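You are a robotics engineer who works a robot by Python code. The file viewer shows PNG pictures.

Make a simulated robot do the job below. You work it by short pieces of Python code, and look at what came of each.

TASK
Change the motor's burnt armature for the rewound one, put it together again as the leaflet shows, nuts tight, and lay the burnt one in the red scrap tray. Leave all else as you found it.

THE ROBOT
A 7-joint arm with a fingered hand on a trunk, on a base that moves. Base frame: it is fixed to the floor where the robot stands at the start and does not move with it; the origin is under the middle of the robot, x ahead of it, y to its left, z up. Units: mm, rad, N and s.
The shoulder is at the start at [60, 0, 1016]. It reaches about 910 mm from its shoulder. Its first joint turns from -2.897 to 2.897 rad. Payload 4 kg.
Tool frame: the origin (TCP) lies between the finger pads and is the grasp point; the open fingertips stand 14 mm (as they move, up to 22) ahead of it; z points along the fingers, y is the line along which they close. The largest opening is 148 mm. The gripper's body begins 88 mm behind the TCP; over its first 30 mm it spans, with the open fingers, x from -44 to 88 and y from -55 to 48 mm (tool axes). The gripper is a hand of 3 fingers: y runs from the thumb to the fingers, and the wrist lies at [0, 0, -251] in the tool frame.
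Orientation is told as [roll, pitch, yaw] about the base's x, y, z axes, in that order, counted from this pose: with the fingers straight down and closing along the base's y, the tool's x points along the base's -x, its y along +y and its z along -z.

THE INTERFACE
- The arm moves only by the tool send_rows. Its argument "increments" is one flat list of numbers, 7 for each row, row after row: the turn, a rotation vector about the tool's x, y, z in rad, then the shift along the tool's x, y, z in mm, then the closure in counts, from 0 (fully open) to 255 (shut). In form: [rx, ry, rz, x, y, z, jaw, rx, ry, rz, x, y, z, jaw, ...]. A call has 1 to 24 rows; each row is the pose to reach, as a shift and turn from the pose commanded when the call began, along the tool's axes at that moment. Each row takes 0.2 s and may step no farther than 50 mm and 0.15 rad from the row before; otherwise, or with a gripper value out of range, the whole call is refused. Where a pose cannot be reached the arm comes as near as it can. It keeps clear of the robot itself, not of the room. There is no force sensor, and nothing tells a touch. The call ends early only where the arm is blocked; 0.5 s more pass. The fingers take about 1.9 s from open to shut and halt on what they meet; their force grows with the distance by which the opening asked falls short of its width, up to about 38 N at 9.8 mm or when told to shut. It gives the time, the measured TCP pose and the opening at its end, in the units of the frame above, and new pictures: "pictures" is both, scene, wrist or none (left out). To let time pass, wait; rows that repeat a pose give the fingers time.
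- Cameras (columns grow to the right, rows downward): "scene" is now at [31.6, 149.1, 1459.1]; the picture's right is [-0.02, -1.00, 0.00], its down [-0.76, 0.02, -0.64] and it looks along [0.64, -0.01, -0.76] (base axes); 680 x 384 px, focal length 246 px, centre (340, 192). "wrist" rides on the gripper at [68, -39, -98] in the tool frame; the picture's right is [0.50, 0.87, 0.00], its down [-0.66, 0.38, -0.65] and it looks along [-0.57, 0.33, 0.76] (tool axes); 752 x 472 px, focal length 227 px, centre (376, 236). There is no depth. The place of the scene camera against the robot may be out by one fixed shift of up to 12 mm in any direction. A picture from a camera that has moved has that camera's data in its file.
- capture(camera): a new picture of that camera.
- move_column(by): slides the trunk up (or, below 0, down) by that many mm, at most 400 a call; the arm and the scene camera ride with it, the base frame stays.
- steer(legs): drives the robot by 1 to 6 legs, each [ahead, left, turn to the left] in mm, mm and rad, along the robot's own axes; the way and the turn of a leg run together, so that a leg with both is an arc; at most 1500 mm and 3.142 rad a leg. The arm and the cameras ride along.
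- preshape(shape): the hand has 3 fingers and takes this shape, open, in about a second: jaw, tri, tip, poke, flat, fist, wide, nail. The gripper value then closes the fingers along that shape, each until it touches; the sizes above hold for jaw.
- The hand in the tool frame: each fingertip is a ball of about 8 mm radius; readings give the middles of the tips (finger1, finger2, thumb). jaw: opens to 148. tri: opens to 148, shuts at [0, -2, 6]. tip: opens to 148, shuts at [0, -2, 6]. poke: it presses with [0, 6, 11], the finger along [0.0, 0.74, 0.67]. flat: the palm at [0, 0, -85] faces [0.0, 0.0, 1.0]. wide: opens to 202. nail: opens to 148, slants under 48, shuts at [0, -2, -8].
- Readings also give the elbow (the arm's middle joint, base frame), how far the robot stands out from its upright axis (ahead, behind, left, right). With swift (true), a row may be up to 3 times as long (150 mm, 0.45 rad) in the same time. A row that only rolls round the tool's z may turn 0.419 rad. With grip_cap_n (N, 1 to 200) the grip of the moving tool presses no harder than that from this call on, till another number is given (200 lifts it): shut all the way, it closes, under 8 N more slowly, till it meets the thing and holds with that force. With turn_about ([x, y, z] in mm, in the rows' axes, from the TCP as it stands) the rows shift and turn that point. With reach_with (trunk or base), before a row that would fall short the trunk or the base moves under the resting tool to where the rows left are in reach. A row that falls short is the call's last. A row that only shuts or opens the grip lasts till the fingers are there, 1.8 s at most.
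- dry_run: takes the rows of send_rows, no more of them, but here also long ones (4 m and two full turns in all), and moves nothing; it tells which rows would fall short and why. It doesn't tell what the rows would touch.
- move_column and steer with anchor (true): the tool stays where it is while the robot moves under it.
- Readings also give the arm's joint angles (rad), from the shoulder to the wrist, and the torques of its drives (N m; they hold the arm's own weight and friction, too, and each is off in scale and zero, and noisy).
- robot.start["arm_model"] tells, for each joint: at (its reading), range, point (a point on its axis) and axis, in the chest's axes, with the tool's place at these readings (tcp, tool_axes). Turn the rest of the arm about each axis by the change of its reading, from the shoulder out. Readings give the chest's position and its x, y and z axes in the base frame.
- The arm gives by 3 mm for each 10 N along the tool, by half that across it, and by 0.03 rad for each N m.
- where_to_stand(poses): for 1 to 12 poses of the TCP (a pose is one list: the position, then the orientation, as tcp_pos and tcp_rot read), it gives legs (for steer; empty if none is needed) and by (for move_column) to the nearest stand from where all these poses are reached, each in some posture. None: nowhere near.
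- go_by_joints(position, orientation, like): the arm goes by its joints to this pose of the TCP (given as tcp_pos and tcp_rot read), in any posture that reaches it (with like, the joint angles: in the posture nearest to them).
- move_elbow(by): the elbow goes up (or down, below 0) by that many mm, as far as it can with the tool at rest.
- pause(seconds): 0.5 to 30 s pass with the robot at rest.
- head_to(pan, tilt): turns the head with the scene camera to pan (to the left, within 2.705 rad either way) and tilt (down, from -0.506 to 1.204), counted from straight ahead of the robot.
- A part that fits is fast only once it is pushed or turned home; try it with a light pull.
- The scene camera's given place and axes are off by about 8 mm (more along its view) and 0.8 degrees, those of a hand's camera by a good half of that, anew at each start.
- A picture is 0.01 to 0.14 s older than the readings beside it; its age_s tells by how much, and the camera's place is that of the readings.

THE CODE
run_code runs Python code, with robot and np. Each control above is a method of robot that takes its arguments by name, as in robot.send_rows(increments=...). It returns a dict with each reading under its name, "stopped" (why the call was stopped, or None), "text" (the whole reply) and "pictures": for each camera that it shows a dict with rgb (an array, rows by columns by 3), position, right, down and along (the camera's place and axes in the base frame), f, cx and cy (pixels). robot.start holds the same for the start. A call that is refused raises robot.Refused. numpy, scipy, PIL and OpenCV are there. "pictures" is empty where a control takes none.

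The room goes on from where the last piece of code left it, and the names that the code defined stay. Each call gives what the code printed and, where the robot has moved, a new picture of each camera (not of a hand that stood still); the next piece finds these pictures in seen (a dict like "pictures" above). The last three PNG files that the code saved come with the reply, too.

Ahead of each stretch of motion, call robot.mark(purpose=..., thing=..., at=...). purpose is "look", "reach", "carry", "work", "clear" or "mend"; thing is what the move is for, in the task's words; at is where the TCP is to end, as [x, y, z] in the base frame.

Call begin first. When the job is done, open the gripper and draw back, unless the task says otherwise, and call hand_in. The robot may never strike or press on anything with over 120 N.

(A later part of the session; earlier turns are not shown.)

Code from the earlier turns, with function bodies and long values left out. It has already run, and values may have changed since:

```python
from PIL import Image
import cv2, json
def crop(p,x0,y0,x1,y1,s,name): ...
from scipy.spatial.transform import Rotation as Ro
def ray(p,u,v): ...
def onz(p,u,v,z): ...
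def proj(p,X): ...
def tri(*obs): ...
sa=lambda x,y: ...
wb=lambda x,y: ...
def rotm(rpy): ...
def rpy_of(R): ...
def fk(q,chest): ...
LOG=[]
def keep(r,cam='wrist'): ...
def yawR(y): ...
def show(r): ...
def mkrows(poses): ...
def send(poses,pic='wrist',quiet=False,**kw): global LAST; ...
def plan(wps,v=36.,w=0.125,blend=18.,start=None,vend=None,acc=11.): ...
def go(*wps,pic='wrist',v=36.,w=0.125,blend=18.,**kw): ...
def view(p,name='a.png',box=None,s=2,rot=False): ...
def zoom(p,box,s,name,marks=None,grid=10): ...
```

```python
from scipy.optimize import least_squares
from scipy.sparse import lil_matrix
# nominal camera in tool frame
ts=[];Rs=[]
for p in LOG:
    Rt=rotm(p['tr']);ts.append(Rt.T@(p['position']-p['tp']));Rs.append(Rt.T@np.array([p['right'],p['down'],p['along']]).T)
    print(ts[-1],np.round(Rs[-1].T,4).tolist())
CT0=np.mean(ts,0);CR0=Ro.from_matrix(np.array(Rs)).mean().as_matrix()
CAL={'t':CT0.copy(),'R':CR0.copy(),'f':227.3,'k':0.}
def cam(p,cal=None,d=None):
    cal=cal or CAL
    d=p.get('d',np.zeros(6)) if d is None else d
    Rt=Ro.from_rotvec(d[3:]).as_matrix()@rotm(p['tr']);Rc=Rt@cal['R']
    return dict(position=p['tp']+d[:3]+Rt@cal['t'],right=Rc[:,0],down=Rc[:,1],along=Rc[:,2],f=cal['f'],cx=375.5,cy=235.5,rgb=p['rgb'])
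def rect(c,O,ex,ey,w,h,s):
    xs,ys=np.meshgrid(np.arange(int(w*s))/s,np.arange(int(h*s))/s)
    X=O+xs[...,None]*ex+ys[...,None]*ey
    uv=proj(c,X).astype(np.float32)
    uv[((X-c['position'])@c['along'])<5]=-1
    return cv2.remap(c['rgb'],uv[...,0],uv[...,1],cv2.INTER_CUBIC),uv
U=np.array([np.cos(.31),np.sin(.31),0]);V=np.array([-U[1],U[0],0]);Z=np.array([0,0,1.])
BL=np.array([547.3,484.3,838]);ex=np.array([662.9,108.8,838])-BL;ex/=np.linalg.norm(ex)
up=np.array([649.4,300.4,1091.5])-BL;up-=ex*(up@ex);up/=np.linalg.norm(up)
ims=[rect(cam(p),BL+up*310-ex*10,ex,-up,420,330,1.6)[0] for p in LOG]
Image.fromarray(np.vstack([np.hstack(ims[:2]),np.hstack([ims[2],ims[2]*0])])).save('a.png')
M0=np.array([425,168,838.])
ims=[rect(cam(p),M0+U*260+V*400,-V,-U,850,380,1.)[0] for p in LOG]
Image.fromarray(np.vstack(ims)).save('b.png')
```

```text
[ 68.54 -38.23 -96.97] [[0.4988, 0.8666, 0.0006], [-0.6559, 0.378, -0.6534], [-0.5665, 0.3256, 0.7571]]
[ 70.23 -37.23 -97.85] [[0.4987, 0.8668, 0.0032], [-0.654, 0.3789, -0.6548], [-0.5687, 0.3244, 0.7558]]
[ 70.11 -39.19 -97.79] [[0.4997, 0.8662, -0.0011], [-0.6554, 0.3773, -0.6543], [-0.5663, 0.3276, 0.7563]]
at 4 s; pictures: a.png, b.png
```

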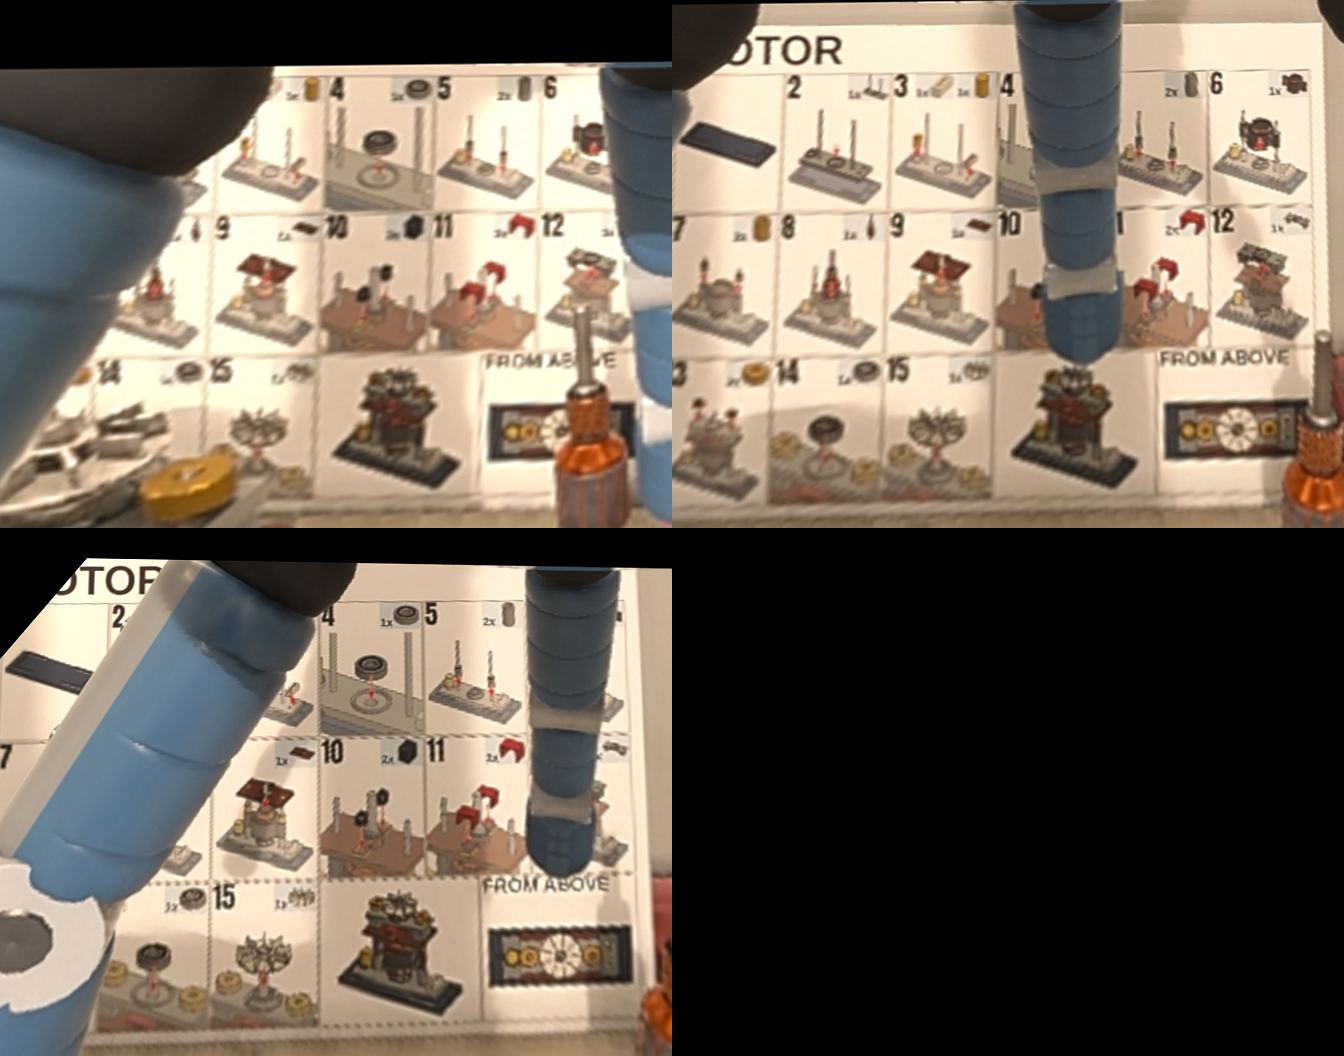

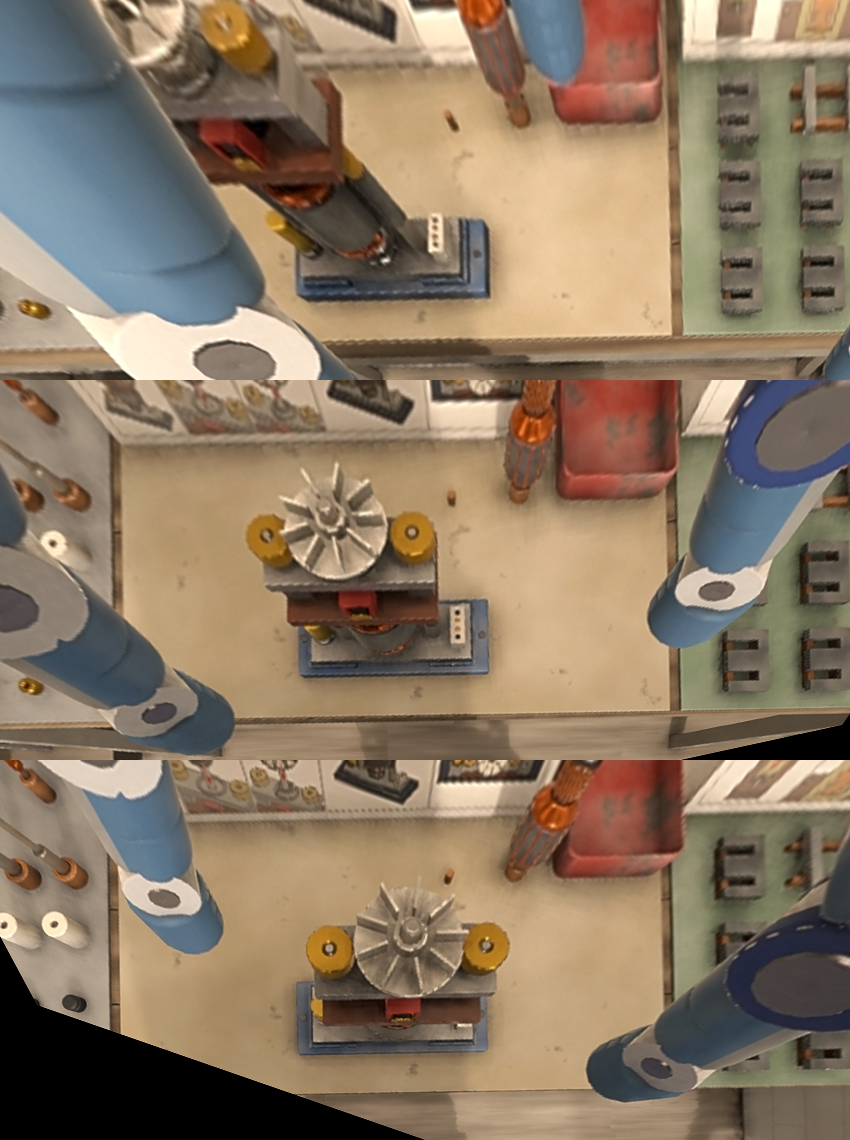

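```python
zoom(LOG[1],(335,125,475,262),7,'a.png')
zoom(LOG[0],(380,225,550,372),6,'b.png')
zoom(LOG[2],(262,205,392,325),7,'c.png')
```

```text
at 4 s; pictures: a.png, b.png, c.png
```

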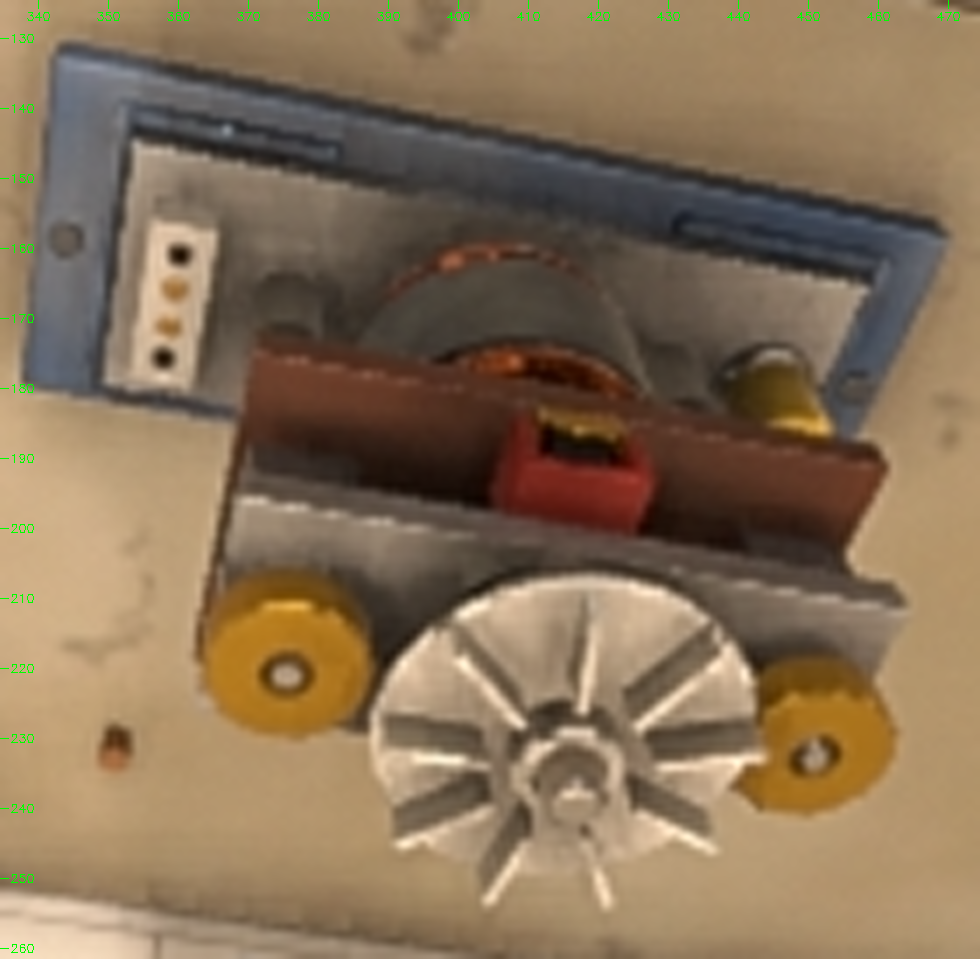

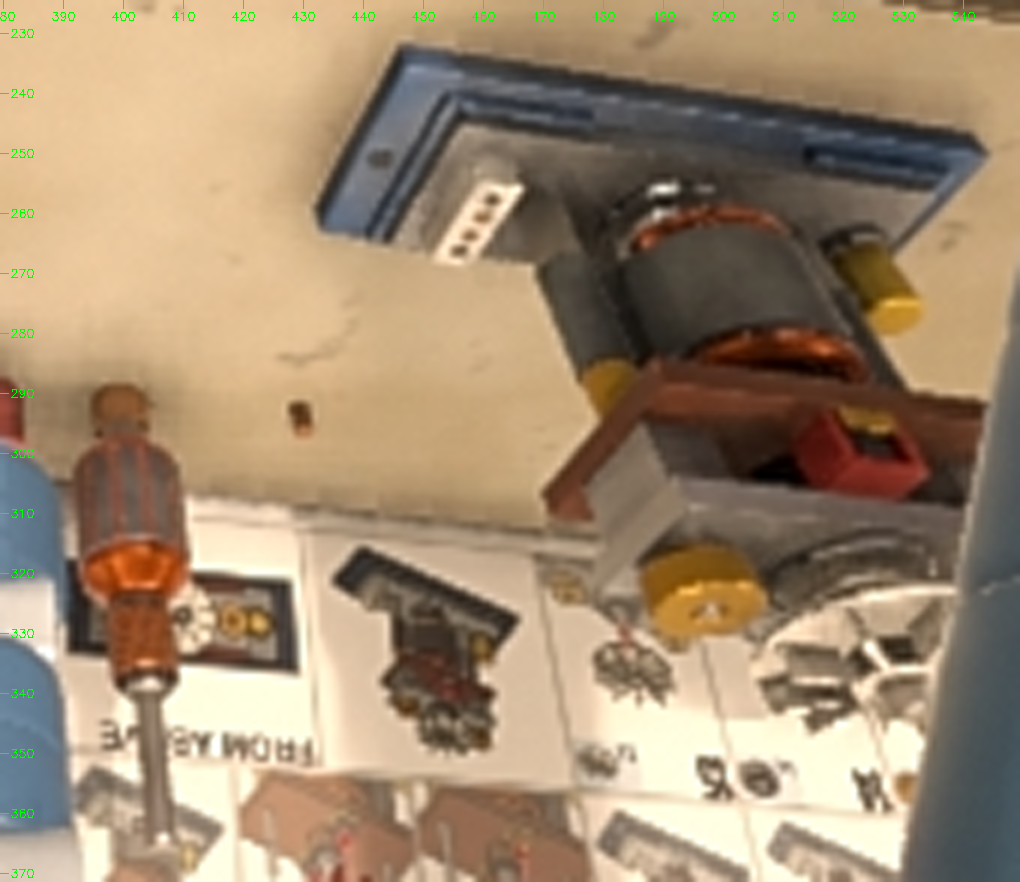

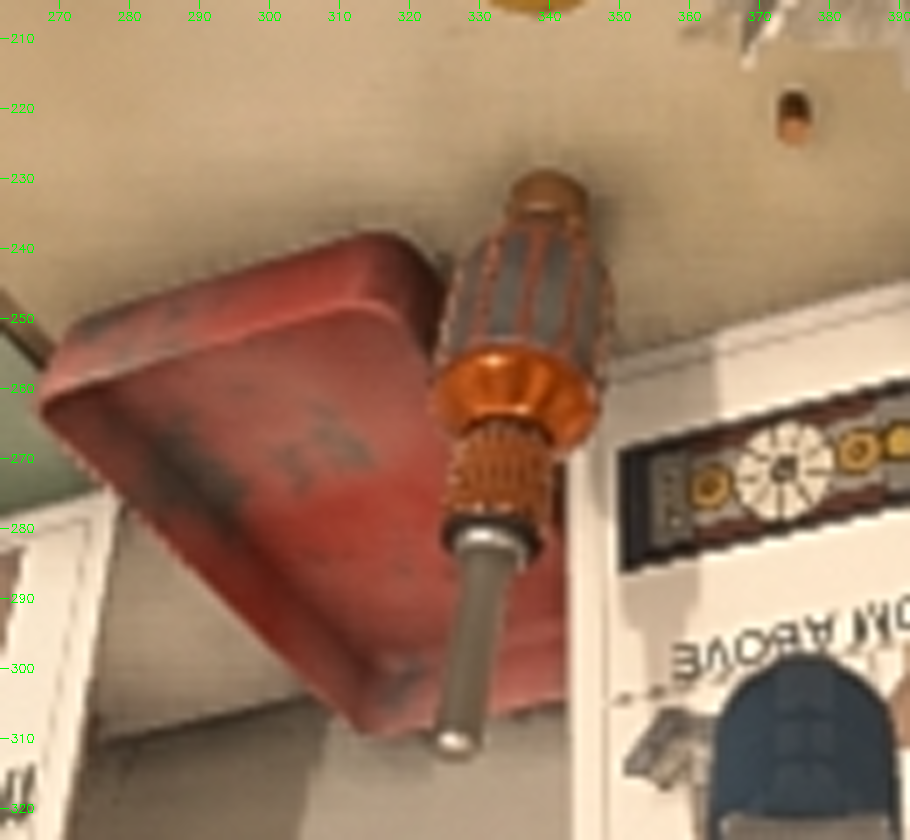

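```python
def zp(box,s): return lambda x,y:(box[0]+x/s-.5,box[1]+y/s-.5)
z1=zp((335,125),7);z0=zp((380,225),6);z2=zp((295,50),6);z2c=zp((262,205),7)
OBS={}
def add(n,i,uv,w=0.4): OBS.setdefault(n,{})[i]=(np.array(uv,float),w)
add('nutR',1,z1(287,675));add('nutR',2,z2(251,862));add('nutR',0,z0(711,606),.8)
add('nutL',1,z1(814,754));add('nutL',2,z2(879,649))
add('shaft',1,z1(573,800),.7);add('shaft',2,z2(552,843),.7)
add('scrR',1,z1(66,239));add('scrR',0,z0(380,158))
add('scrL',1,z1(855,387));add('scrL',2,z2(964,270))
add('peg',1,z1(115,757),.6);add('peg',2,z2c(794,130),.6);add('peg',0,z0(302,428),.6)
add('new',2,z2c(457,742),.6);add('new',0,z0(160,840),.6);add('new',1,(365-573/8-.5,305-68/8-.5),.6)
add('plFR',1,z1(133,141),.5);add('plFR',2,z2(113,468),.5)
add('plFL',1,z1(872,284),.5);add('plFL',2,z2(892,148),.5)
add('brFR',1,z1(238,495),.6);add('brFR',2,z2(128,711),.6)
add('brFL',1,z1(906,608),.6);add('brFL',2,z2(914,417),.6)
add('t1',1,z1(180,254));add('t1',0,z0(493,199))
add('t4',1,z1(164,357));add('t4',0,z0(458,250))
PLANES={'leaf':dict(O=BL+up*310-ex*10,ex=ex,ey=-up,w=420,h=320,s=1.5),'mat':dict(O=M0+U*260+V*600,ex=-V,ey=-U,w=1200,h=380,s=1.5)}
def fingermask(p):
    m=np.zeros((472,752),np.uint8)
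    cv2.fillPoly(m,[np.array([[80,472],[90,230],[140,130],[190,110],[235,135],[210,260],[255,472]]),np.array([[505,472],[540,250],[520,135],[565,108],[612,135],[670,230],[675,472]]),np.array([[348,472],[358,295],[395,295],[410,472]])],1)
    return m
def automatch(i,j,pl,tag,pts=None,R=14,Sr=10,thr=.88):
    P=PLANES[pl];A,ua=rect(cam(LOG[i]),**P);B,ub=rect(cam(LOG[j]),**P)
    def prep(I,uv,p):
        g=cv2.cvtColor(I,cv2.COLOR_RGB2GRAY).astype(np.float32);g=np.log(g+15);g=cv2.GaussianBlur(g,(0,0),1.3)-cv2.GaussianBlur(g,(0,0),7)
        bad=cv2.remap(p.get('mask',fingermask(p)),uv[...,0],uv[...,1],cv2.INTER_NEAREST,borderValue=1)
        return g,cv2.dilate(bad,np.ones((2*R+3,2*R+3),np.uint8))==0
    a,ma=prep(A,ua,LOG[i]);b,mb=prep(B,ub,LOG[j])
    cs=cv2.goodFeaturesToTrack(a,300,0.001,16,mask=ma.astype(np.uint8),blockSize=11)
    n=0
    for x,y in cs[:,0].astype(int):
        if min(x,y)<R+Sr or x>=a.shape[1]-R-Sr or y>=a.shape[0]-R-Sr or not mb[y,x]: continue
        c=cv2.matchTemplate(b[y-R-Sr:y+R+Sr+1,x-R-Sr:x+R+Sr+1],a[y-R:y+R+1,x-R:x+R+1],cv2.TM_CCOEFF_NORMED)
        yy,xx=np.unravel_index(c.argmax(),c.shape)
        if c.max()<thr or min(xx,yy)<1 or max(xx,yy)>2*Sr-1: continue
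        g=np.array([c[yy,xx+1]-c[yy,xx-1],c[yy+1,xx]-c[yy-1,xx]])/2
        hxy=(c[yy+1,xx+1]+c[yy-1,xx-1]-c[yy+1,xx-1]-c[yy-1,xx+1])/4
        H=np.array([[c[yy,xx+1]+c[yy,xx-1]-2*c[yy,xx],hxy],[hxy,c[yy+1,xx]+c[yy-1,xx]-2*c[yy,xx]]])
        ev=np.linalg.eigvalsh(-H)
        if ev[0]<0.015: continue
        d=-np.linalg.solve(H,g)+[xx-Sr,yy-Sr]
        X=P['O']+(x+d[0])/P['s']*P['ex']+(y+d[1])/P['s']*P['ey']
        nm=f'{pl}{i}_{x}_{y}'
        add(nm,i,ua[y,x],.3);add(nm,j,proj(cam(LOG[j]),X),.3);n+=1
    return n
for pl in PLANES:
    for i,j in[(1,0),(1,2),(2,0)]: print(pl,i,j,automatch(i,j,pl,''))
PT={}
def BA(sp=.5,sr=.002,fitf=False,verbose=True):
    names=[n for n in OBS if len(OBS[n])>=2];views=sorted({i for n in names for i in OBS[n]});vi={v:k for k,v in enumerate(views)}
    X0=np.array([tri(*[(cam(LOG[i]),*o[0]) for i,o in OBS[n].items()])[0] for n in names])
    ob=[(k,vi[i],o[0],o[1]) for k,n in enumerate(names) for i,o in OBS[n].items()]
    ik=np.array([o[0] for o in ob]);iv=np.array([o[1] for o in ob]);uv=np.array([o[2] for o in ob]);w=np.array([o[3] for o in ob])
    nv=len(views);TP=np.array([LOG[v]['tp'] for v in views]);TR=np.array([rotm(LOG[v]['tr']) for v in views])
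    def un(x): return dict(t=CT0+x[:3],R=CR0@Ro.from_rotvec(x[3:6]/100).as_matrix(),f=227.3+x[6]),x[7:7+6*nv].reshape(nv,6)*[1,1,1,.01,.01,.01],x[7+6*nv:].reshape(-1,3)
    def rep(x):
        c,D,X=un(x);Rt=Ro.from_rotvec(D[:,3:]).as_matrix()@TR;Rc=Rt@c['R'];pc=TP+D[:,:3]+Rt@c['t']
        d=np.einsum('nij,ni->nj',Rc[iv],X[ik]-pc[iv]);return d[:,:2]/d[:,2:]*c['f']+[375.5,235.5]-uv
    def res(x):
        e=rep(x)/w[:,None];n=np.linalg.norm(e,axis=1,keepdims=True)+1e-9;e=e*np.sqrt(np.log1p(n**2/2)*2)/n
        D=x[7:7+6*nv].reshape(nv,6)
        return np.r_[e.ravel(),x[:3]/3,x[3:6]/.7,x[6]/(2 if fitf else .02),(D/np.array([sp]*3+[sr*100]*3)).ravel()]
    x=np.r_[CAL['t']-CT0,Ro.from_matrix(CR0.T@CAL['R']).as_rotvec()*100,0,np.array([LOG[v].get('d',np.zeros(6))*[1,1,1,100,100,100] for v in views]).ravel(),X0.ravel()]
    m=len(res(x));npar=len(x);no=len(ob);lam=1e-3
    groups=[[k] for k in range(7)]
    for it in range(40):
        r0=res(x);J=np.zeros((m,npar));h=1e-4;rows=np.arange(2*no)
        for k in range(7):
            y=x.copy();y[k]+=h;J[:,k]=(res(y)-r0)/h
        for k in range(6):
            y=x.copy();y[7+k:7+6*nv:6]+=h;dd=(res(y)-r0)/h
            J[rows,7+6*np.repeat(iv,2)+k]=dd[:2*no];ii=np.arange(nv)*6+k;J[2*no+7+ii,7+ii]=dd[2*no+7+ii]
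        for k in range(3):
            y=x.copy();y[7+6*nv+k::3]+=h;dd=(res(y)-r0)/h;J[rows,7+6*nv+3*np.repeat(ik,2)+k]=dd[:2*no]
        H=J.T@J;g=J.T@r0
        while lam<1e6:
            dx=-np.linalg.solve(H+lam*np.diag(np.diag(H))+1e-9*np.eye(npar),g)
            if (res(x+dx)**2).sum()<(r0**2).sum(): x=x+dx;lam=max(lam/10,1e-9);break
            lam*=10
        if (r0**2).sum()-(res(x)**2).sum()<1e-2: break
    c,D,X=un(x);CAL.update(c);C=np.linalg.inv(H+1e-9*np.eye(npar));sd=np.sqrt(np.diag(C))
    for k,v in enumerate(views): LOG[v]['d']=D[k]
    e=np.linalg.norm(rep(x),axis=1)
    for k,n in enumerate(names): PT[n]=X[k]
    if verbose:
        print('t',c['t'],'dR',x[3:6],'f',c['f'],'sd',sd[:7],'median err',np.median(e),'n',len(names))
        for k,v in enumerate(views): print(v,D[k]*[1,1,1,1000,1000,1000],'n',(iv==k).sum(),'err',np.round(np.median(e[iv==k]),2))
        for k,n in enumerate(names):
            if not n.startswith(('leaf','mat')): print(n,X[k],sd[7+6*nv+3*k:][:3],e[ik==k])
BA()
print(np.sort([PT[n][2] for n in PT if n.startswith('mat')]))
```

```text
leaf 1 0 89
leaf 1 2 65
leaf 2 0 86
mat 1 0 6
mat 1 2 16
mat 2 0 2
t [ 65.48 -38.14 -97.57] dR [-0.13 -0.28  0.49] f 227.3001856671631 sd [1.74 1.57 3.   0.34 0.37 0.34 0.02] median err 0.03630520863882113 n 226
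0 [ 0.09 -0.17  0.12  0.03 -0.36 -0.32] n 189 err 0.04
1 [-0.03  0.38 -0.38  0.16  0.05  0.25] n 138 err 0.04
2 [-0.06 -0.2   0.26  0.18  0.4  -0.32] n 179 err 0.03
nutR [442.49 136.29 980.5 ] [1.51 1.41 3.2 ] [0.25 0.09 0.9 ]
nutL [416.82 214.98 978.98] [1.66 1.7  3.45] [0.04 0.02]
shaft [429.93 175.21 999.34] [1.75 1.56 3.53] [0.25 0.17]
scrR [457.1   91.76 843.3 ] [1.81 1.56 3.48] [0.02 0.02]
scrL [401.37 258.22 842.39] [1.99 2.15 4.48] [0.01 0.  ]
peg [582.   162.49 840.37] [2.25 1.72 3.82] [0.25 0.19 0.04]
new [610.07 100.33 983.17] [1.87 1.37 3.36] [0.28 0.17 0.14]
plFR [428.72  94.43 851.75] [1.82 1.56 4.18] [0.4 0.3]
plFL [381.04 239.58 851.2 ] [1.98 2.17 5.11] [0.87 0.25]
brFR [428.09 119.82 964.84] [1.61 1.44 3.47] [0.06 0.04]
brFL [395.11 218.83 964.36] [1.75 1.85 3.8 ] [0.09 0.05]
t1 [438.76 110.41 866.85] [1.78 1.58 3.4 ] [0.11 0.14]
t4 [460.04 117.45 866.21] [1.81 1.59 3.43] [0.07 0.09]
[831.14 831.8  833.07 833.17 833.68 833.99 838.09 844.46 844.48 844.77
 844.84 845.02 846.67 851.18 851.64 851.67 852.24 852.33 861.01 861.39
 862.19 868.62]
at 4 s; pictures: none, as the robot has not moved
```

```python
def toolcam(p,cal=None):
    cal=cal or CAL;R=cal['R']
    return dict(position=cal['t'],right=R[:,0],down=R[:,1],along=R[:,2],f=cal['f'],cx=375.5,cy=235.5,rgb=p['rgb'])
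def ball(c,X,r):
    d=np.array(X)-c['position'];n=d/np.linalg.norm(d);a=np.cross(n,[0.1,0.2,1]);a/=np.linalg.norm(a);b=np.cross(n,a)
    t=np.linspace(0,2*np.pi,50)[:,None];return proj(c,X+r*(np.cos(t)*a+np.sin(t)*b))
def circ(c,X,r,a=np.array([1.,0,0]),b=np.array([0,1.,0])):
    t=np.linspace(0,2*np.pi,60)[:,None];return proj(c,np.array(X)+r*(np.cos(t)*a+np.sin(t)*b))
c=toolcam(LOG[2])
zoom(LOG[2],(130,100,630,350),3,'a.png',[ball(c,t,8) for t in LOG[2]['tips']]+[proj(c,[0,0,6])],grid=20)
C0=(PT['nutR']+PT['nutL'])/2;print(C0,np.arctan2(*(PT['nutL']-PT['nutR'])[[1,0]])-np.pi/2,np.arctan2(*(PT['scrL']-PT['scrR'])[[1,0]])-np.pi/2,np.linalg.norm(PT['nutL']-PT['nutR']))
def ov(i,box,s,name,circles,extra=[]):
    c=cam(LOG[i]);zoom(LOG[i],box,s,name,[circ(c,X,r) for X,r in circles]+[proj(c,e) for e in extra])
cs=[([C0[0],C0[1],983],26),([C0[0],C0[1],999.3],4),(PT['nutR'],12.5),(PT['nutL'],12.5),(PT['nutR']-[0,0,10],12.5)]
ov(1,(355,185,475,262),8,'b.png',cs);ov(2,(310,125,470,225),7,'c.png',cs)
```

```text
[429.65 175.63 979.74] 0.31536504997251025 0.32305001024666513 82.78352666454713
at 4 s; pictures: a.png, b.png, c.png
```

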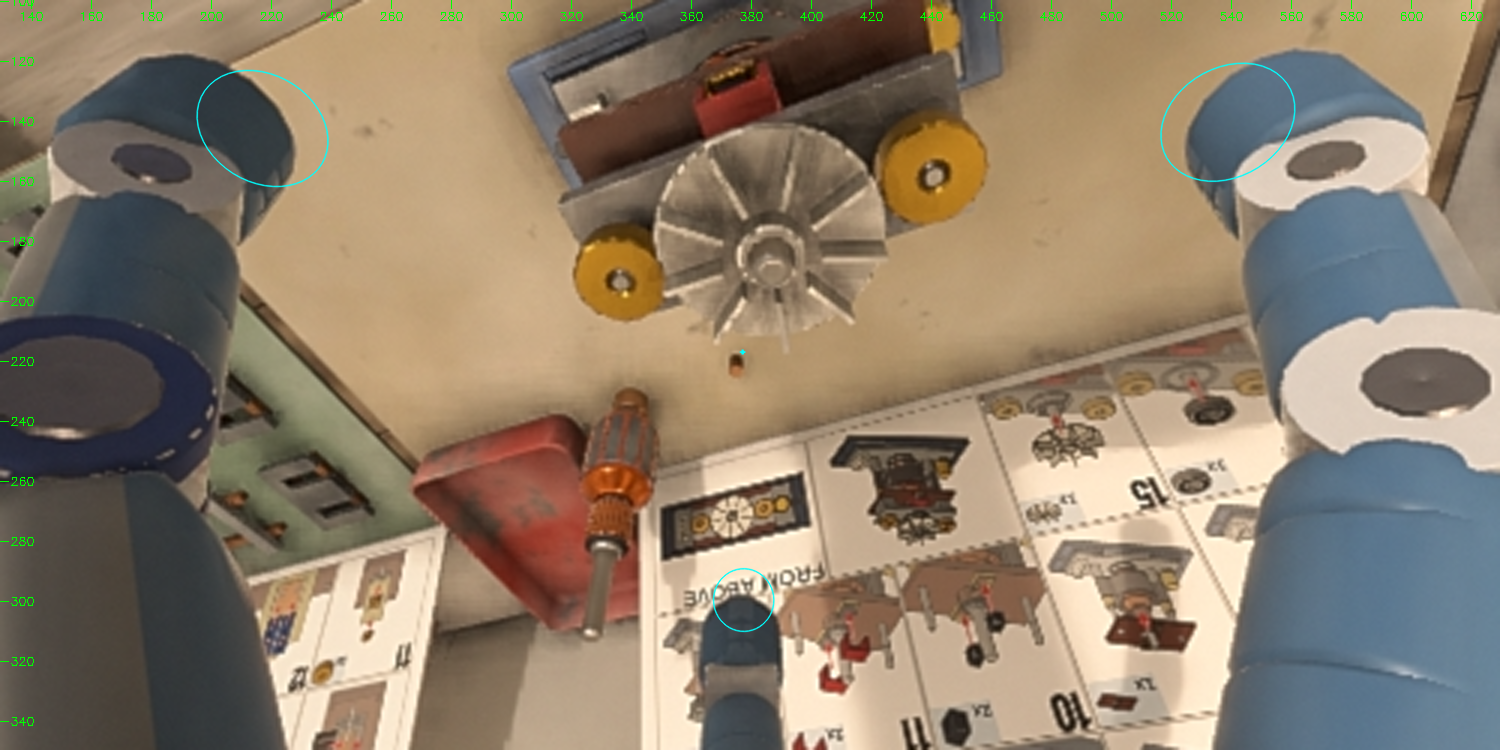

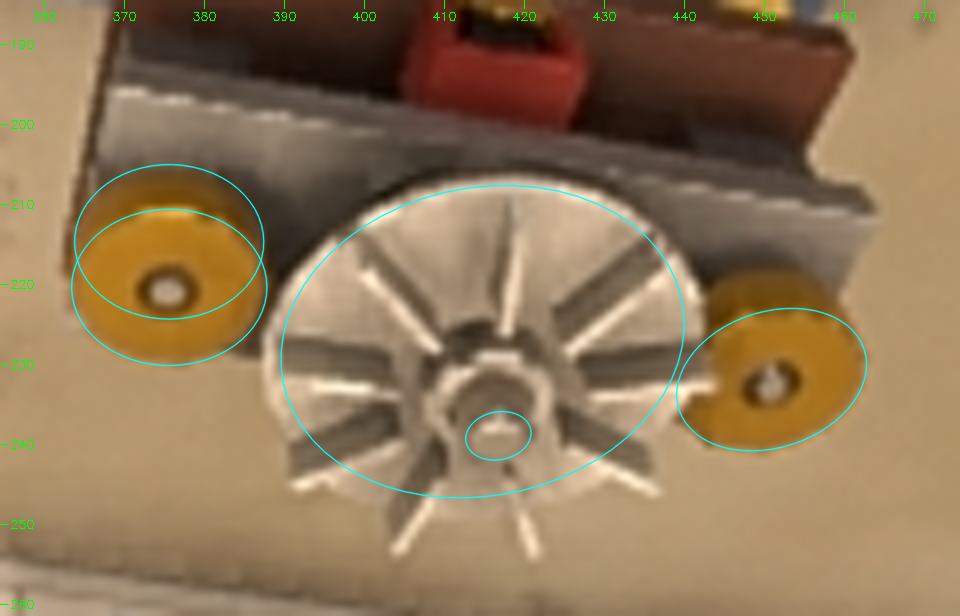

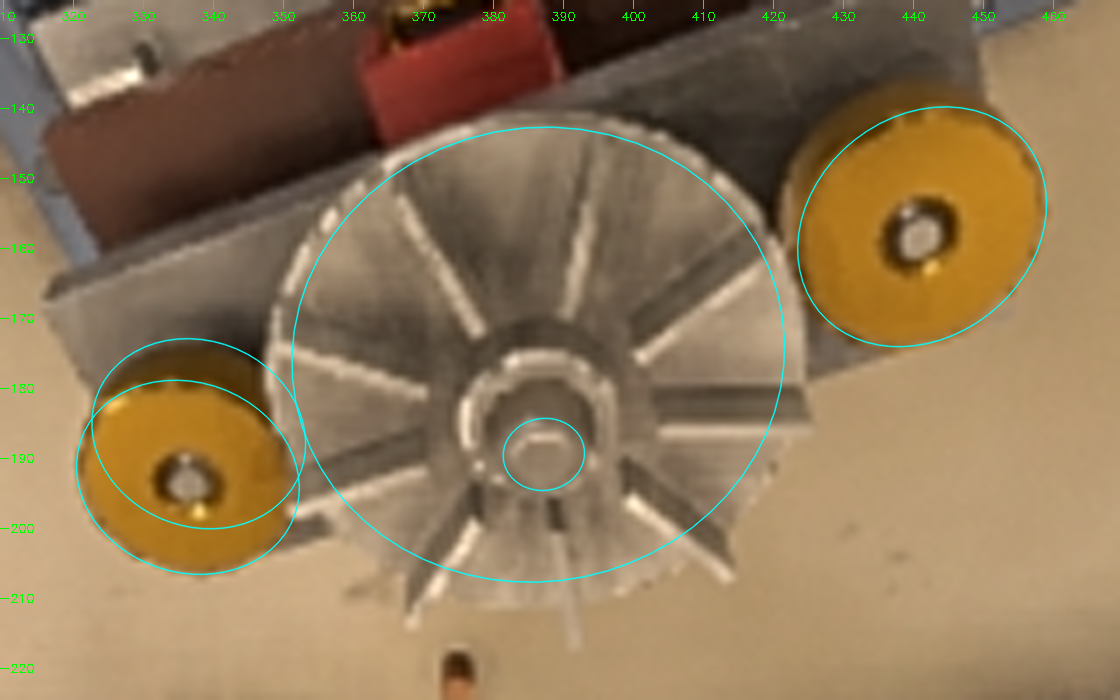

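```python
TH=0.319;YA=TH-np.pi/6
U=np.array([np.cos(TH),np.sin(TH),0]);V=np.array([-U[1],U[0],0])
C=np.array([429.8,175.5,0.])
def W(u,v,z): return C+u*U+v*V+np.array([0,0,z])
robot.mark(purpose='reach',thing='fan of the motor',at=W(0,0,1008).tolist())
r=go((W(0,0,1008),YA,122),pic='both')
view(LOG[-1],'a.png',rot=True)
```

```text
t 6.5 pos [430.0, 176.0, 1007.7] rot [-0.001, 0.0, -0.203] w 68.7 stop None 
 cmd [ 429.8  175.5 1008. ] [0.0, 0.0, -0.205] 122.0 tips [[29.6, 17.2, 3.8], [-29.9, 16.4, 4.4], [0.5, -45.5, 4.8]] 
 q [-0.286, 0.178, 0.176, 1.763, -0.033, 1.204, -0.895] tau [0.11, -9.88, 0.2, -6.66, -0.02, 0.05, 0.04]
 pic 3
at 6 s; pictures: scene, wrist, a.png
```

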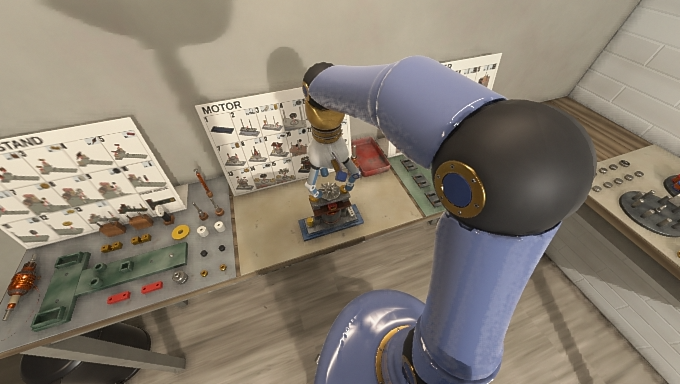

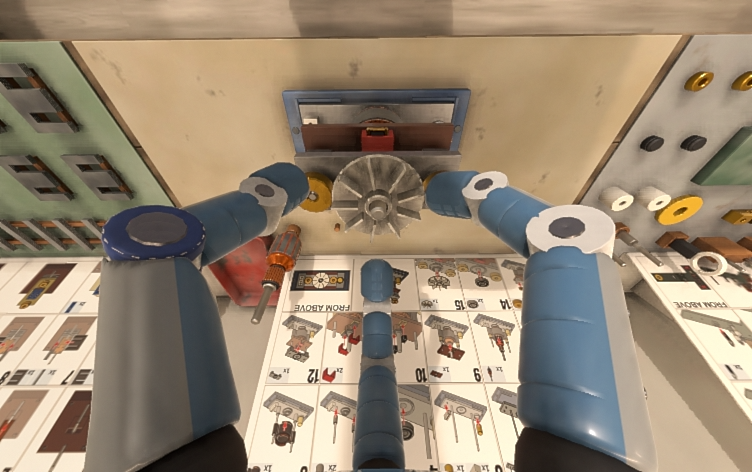

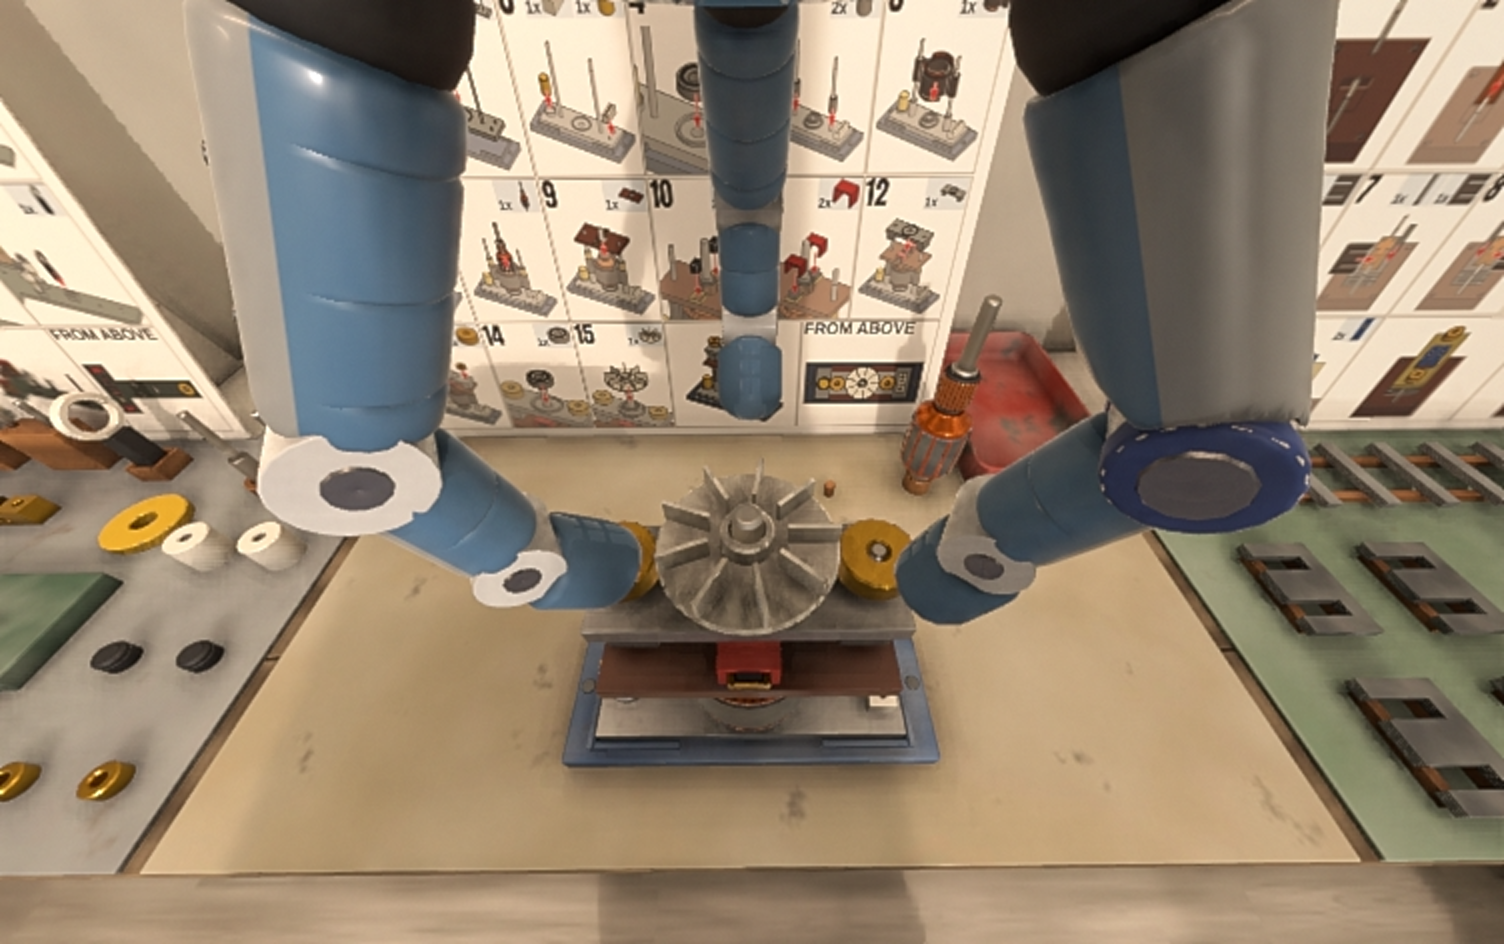

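```python
r=robot.capture(camera='wrist');print(r['text']);print(r.keys())
c=toolcam(LOG[3])
zoom(LOG[3],(230,130,530,330),5,'a.png',[ball(c,t,8) for t in LOG[3]['tips']]+[proj(c,[0,0,6])],grid=20)
zoom(r['pictures']['wrist'],(230,130,530,330),5,'b.png',grid=20)
zoom(LOG[3],(275,80,480,245),6,'c.png')
```

```text
taken
dict_keys(['stopped', 'text', 'taken', 'pictures'])
at 7 s; pictures: a.png, b.png, c.png
```

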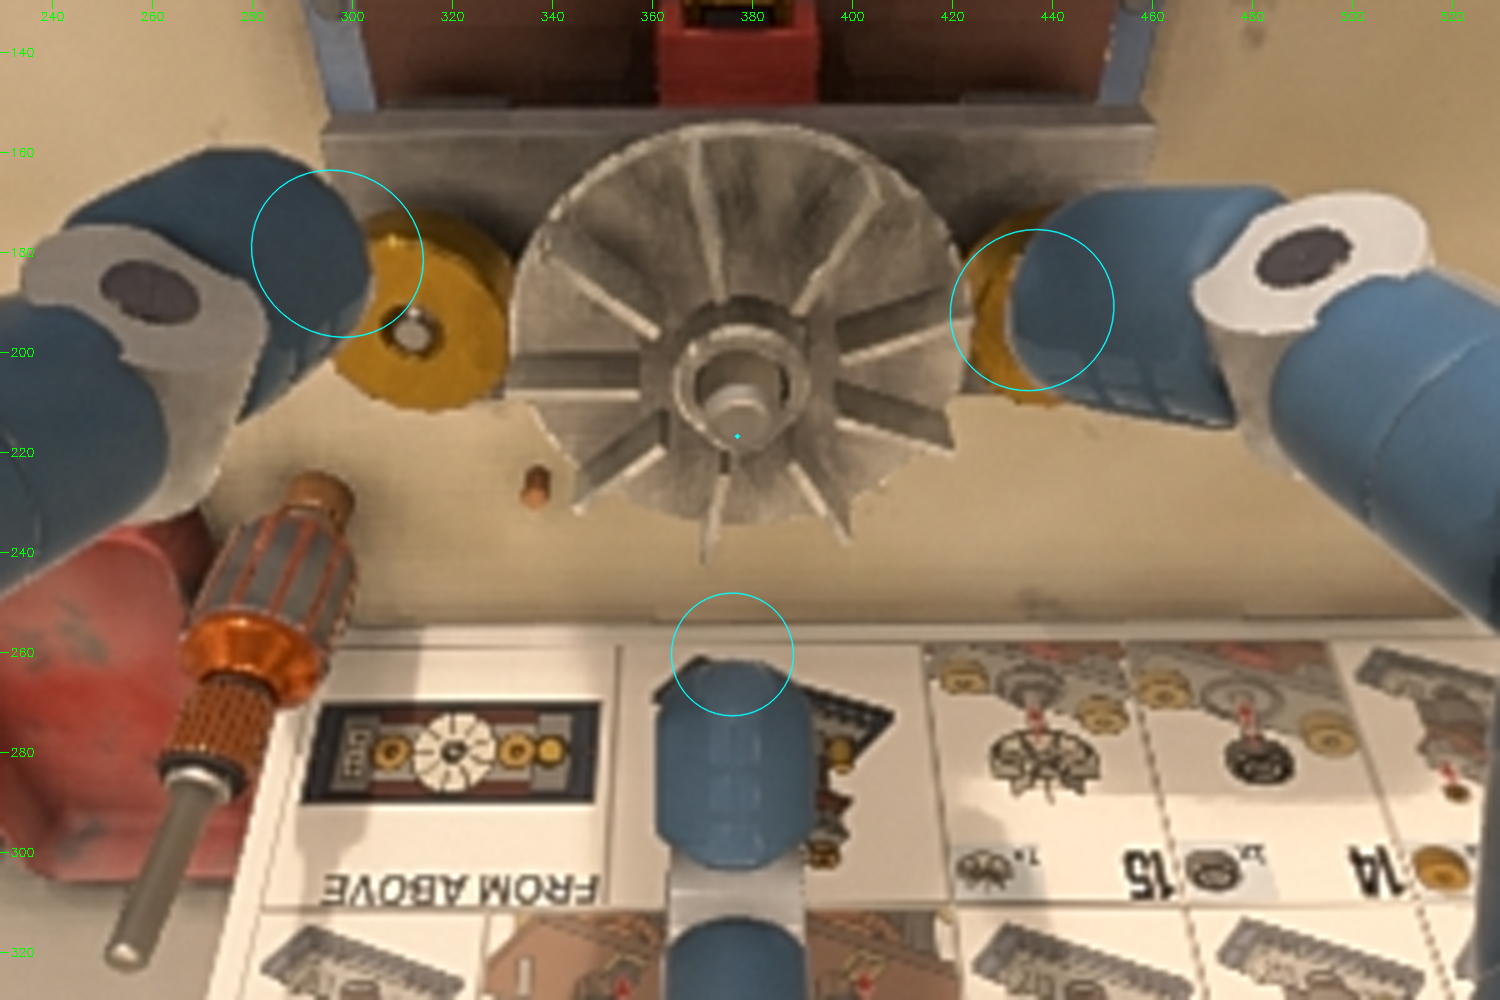

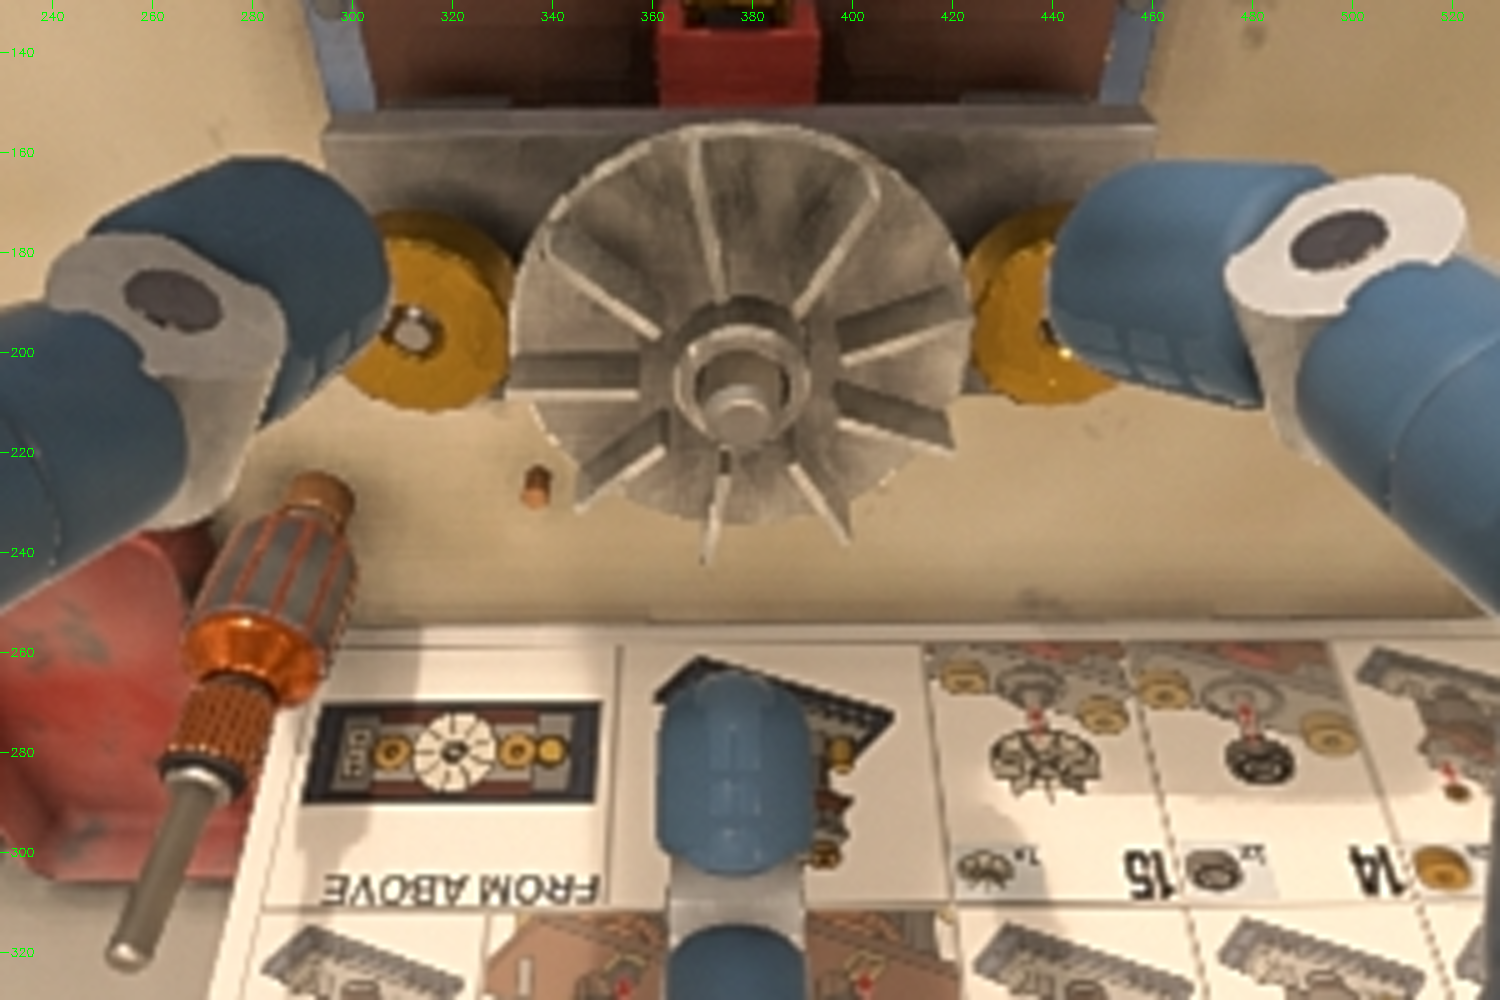

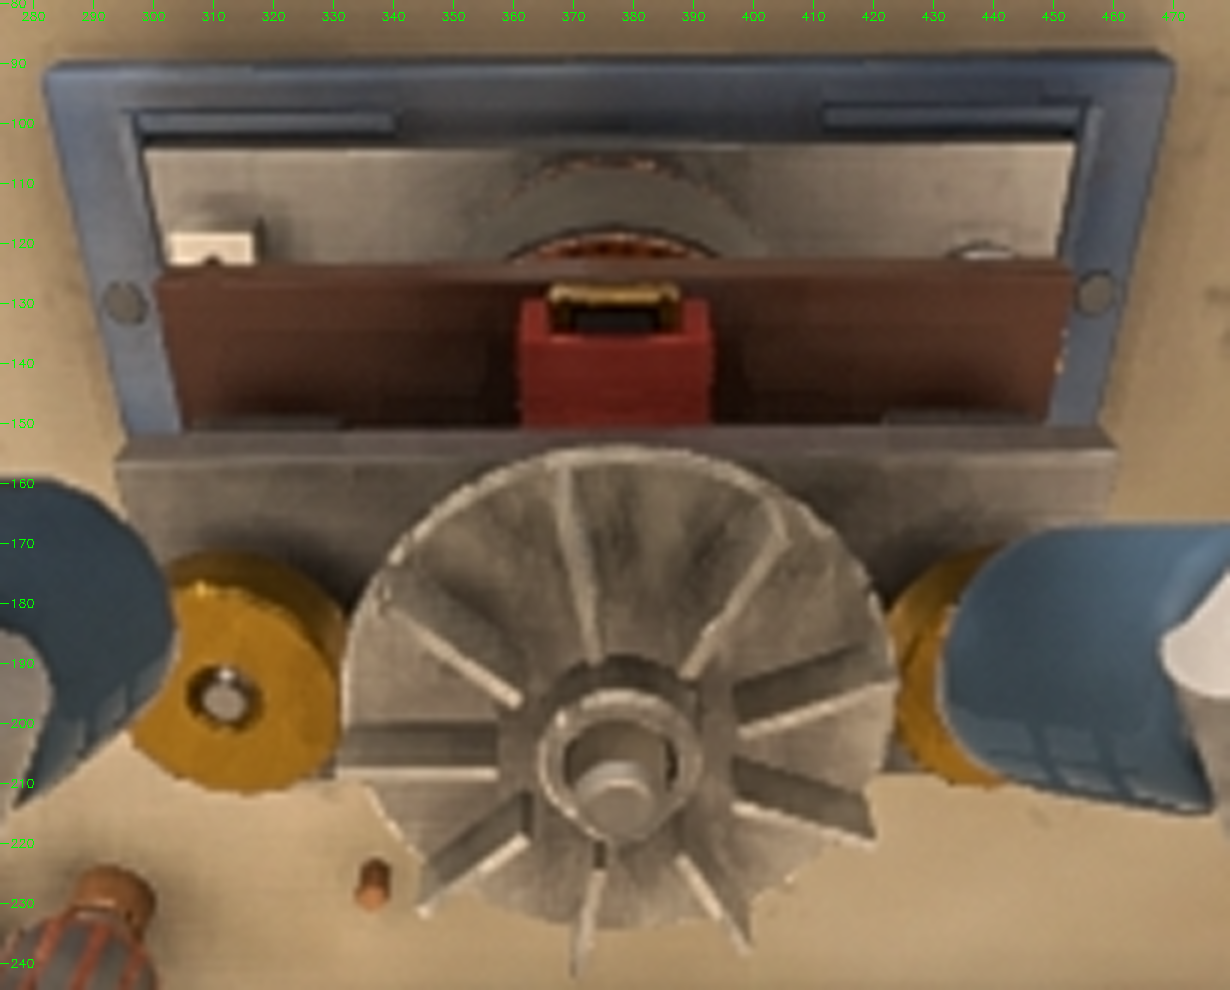

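```python
z3=zp((275,80),6)
add('nutR',3,z3(225,701));add('shaft',3,z3(616,805),.7);add('scrR',3,z3(124,302));add('scrL',3,z3(1095,293));add('peg',3,z3(372,892),.6)
add('plFR',3,z3(143,148),.5);add('plFL',3,z3(1076,141),.5);add('brFR',3,z3(114,462),.6);add('brFL',3,z3(1117,450),.6)
add('new',3,zp((230,130),5)(126,953),.6)
for pl in PLANES:
    for i,j in[(1,3),(2,3)]: print(pl,i,j,automatch(i,j,pl,''))
BA()
C=np.r_[PT['shaft'][:2],0]
def loc(X): d=np.array(X)-C;return np.array([d@U,d@V,d[2]])
for n in PT:
    if not n.startswith(('leaf','mat')): print(n,loc(PT[n]))
def box3(u0,u1,v0,v1,z): return np.array([W(u0,v0,z),W(u1,v0,z),W(u1,v1,z),W(u0,v1,z),W(u0,v0,z)])
zs=PT['shaft'][2]
cs=[(W(0,0,zs-15),28.3),(W(0,0,zs),4),(W(0,0,zs-6),7.5),(W(0,0,zs-8),28.3)]
ov(3,(285,130,470,250),7,'a.png',cs);ov(0,(460,280,560,360),10,'b.png',cs);ov(1,(355,185,475,262),8,'c.png',cs)
```

```text
leaf 1 3 145
leaf 2 3 76
mat 1 3 23
mat 2 3 25
t [ 64.99 -38.85 -97.58] dR [0.01 0.05 0.52] f 227.30003223319483 sd [1.51 1.43 3.   0.32 0.32 0.32 0.02] median err 0.036302198748081806 n 495
0 [ 0.15 -0.18  0.14 -0.26 -0.63 -0.47] n 189 err 0.04
1 [-0.3   0.62 -0.26 -0.29 -0.67  0.03] n 306 err 0.04
2 [-0.21 -0.05  0.29 -0.3   0.98  0.03] n 280 err 0.03
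3 [ 0.36 -0.38 -0.17  1.77  0.61  0.21] n 279 err 0.03
nutR [442.2  136.29 980.66] [1.4  1.31 3.15] [0.11 0.3  0.99 0.21]
nutL [416.19 214.69 979.44] [1.51 1.55 3.37] [0.02 0.01]
shaft [429.39 175.03 999.83] [1.65 1.42 3.45] [0.36 0.06 0.17]
scrR [456.51  91.88 843.27] [1.54 1.41 3.26] [0.08 0.04 0.04]
scrL [400.66 258.41 842.53] [1.75 1.99 4.33] [0.05 0.1  0.13]
peg [581.15 162.85 839.94] [2.09 1.52 3.68] [0.14 0.34 0.13 0.33]
new [609.51 100.39 982.77] [1.74 1.27 3.28] [0.34 0.25 0.32 0.35]
plFR [428.13  94.58 851.82] [1.64 1.48 3.97] [0.44 0.24 0.09]
plFL [379.89 239.31 851.97] [1.72 2.03 4.79] [0.66 0.63 0.18]
brFR [427.54 119.71 965.15] [1.49 1.35 3.37] [0.1  0.19 0.18]
brFL [394.22 218.42 965.16] [1.56 1.72 3.67] [0.12 0.4  0.44]
t1 [438.32 110.59 866.67] [1.64 1.51 3.36] [0.11 0.14]
t4 [459.59 117.68 865.99] [1.67 1.52 3.39] [0.07 0.09]
nutR [  0.01 -40.8  980.66]
nutL [ -0.1   41.8  979.44]
shaft [  0.     0.   999.83]
scrR [ -0.33 -87.46 843.27]
scrL [ -1.13  88.19 842.53]
peg [140.27 -59.16 839.94]
new [ 147.62 -127.36  982.77]
plFR [-26.43 -75.99 851.82]
plFL [-26.85  76.57 851.97]
brFR [-19.11 -51.94 965.15]
brFL [-19.79  52.24 965.16]
t1 [-11.74 -63.98 866.67]
t4 [ 10.69 -63.92 865.99]
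at 7 s; pictures: a.png, b.png, c.png
```

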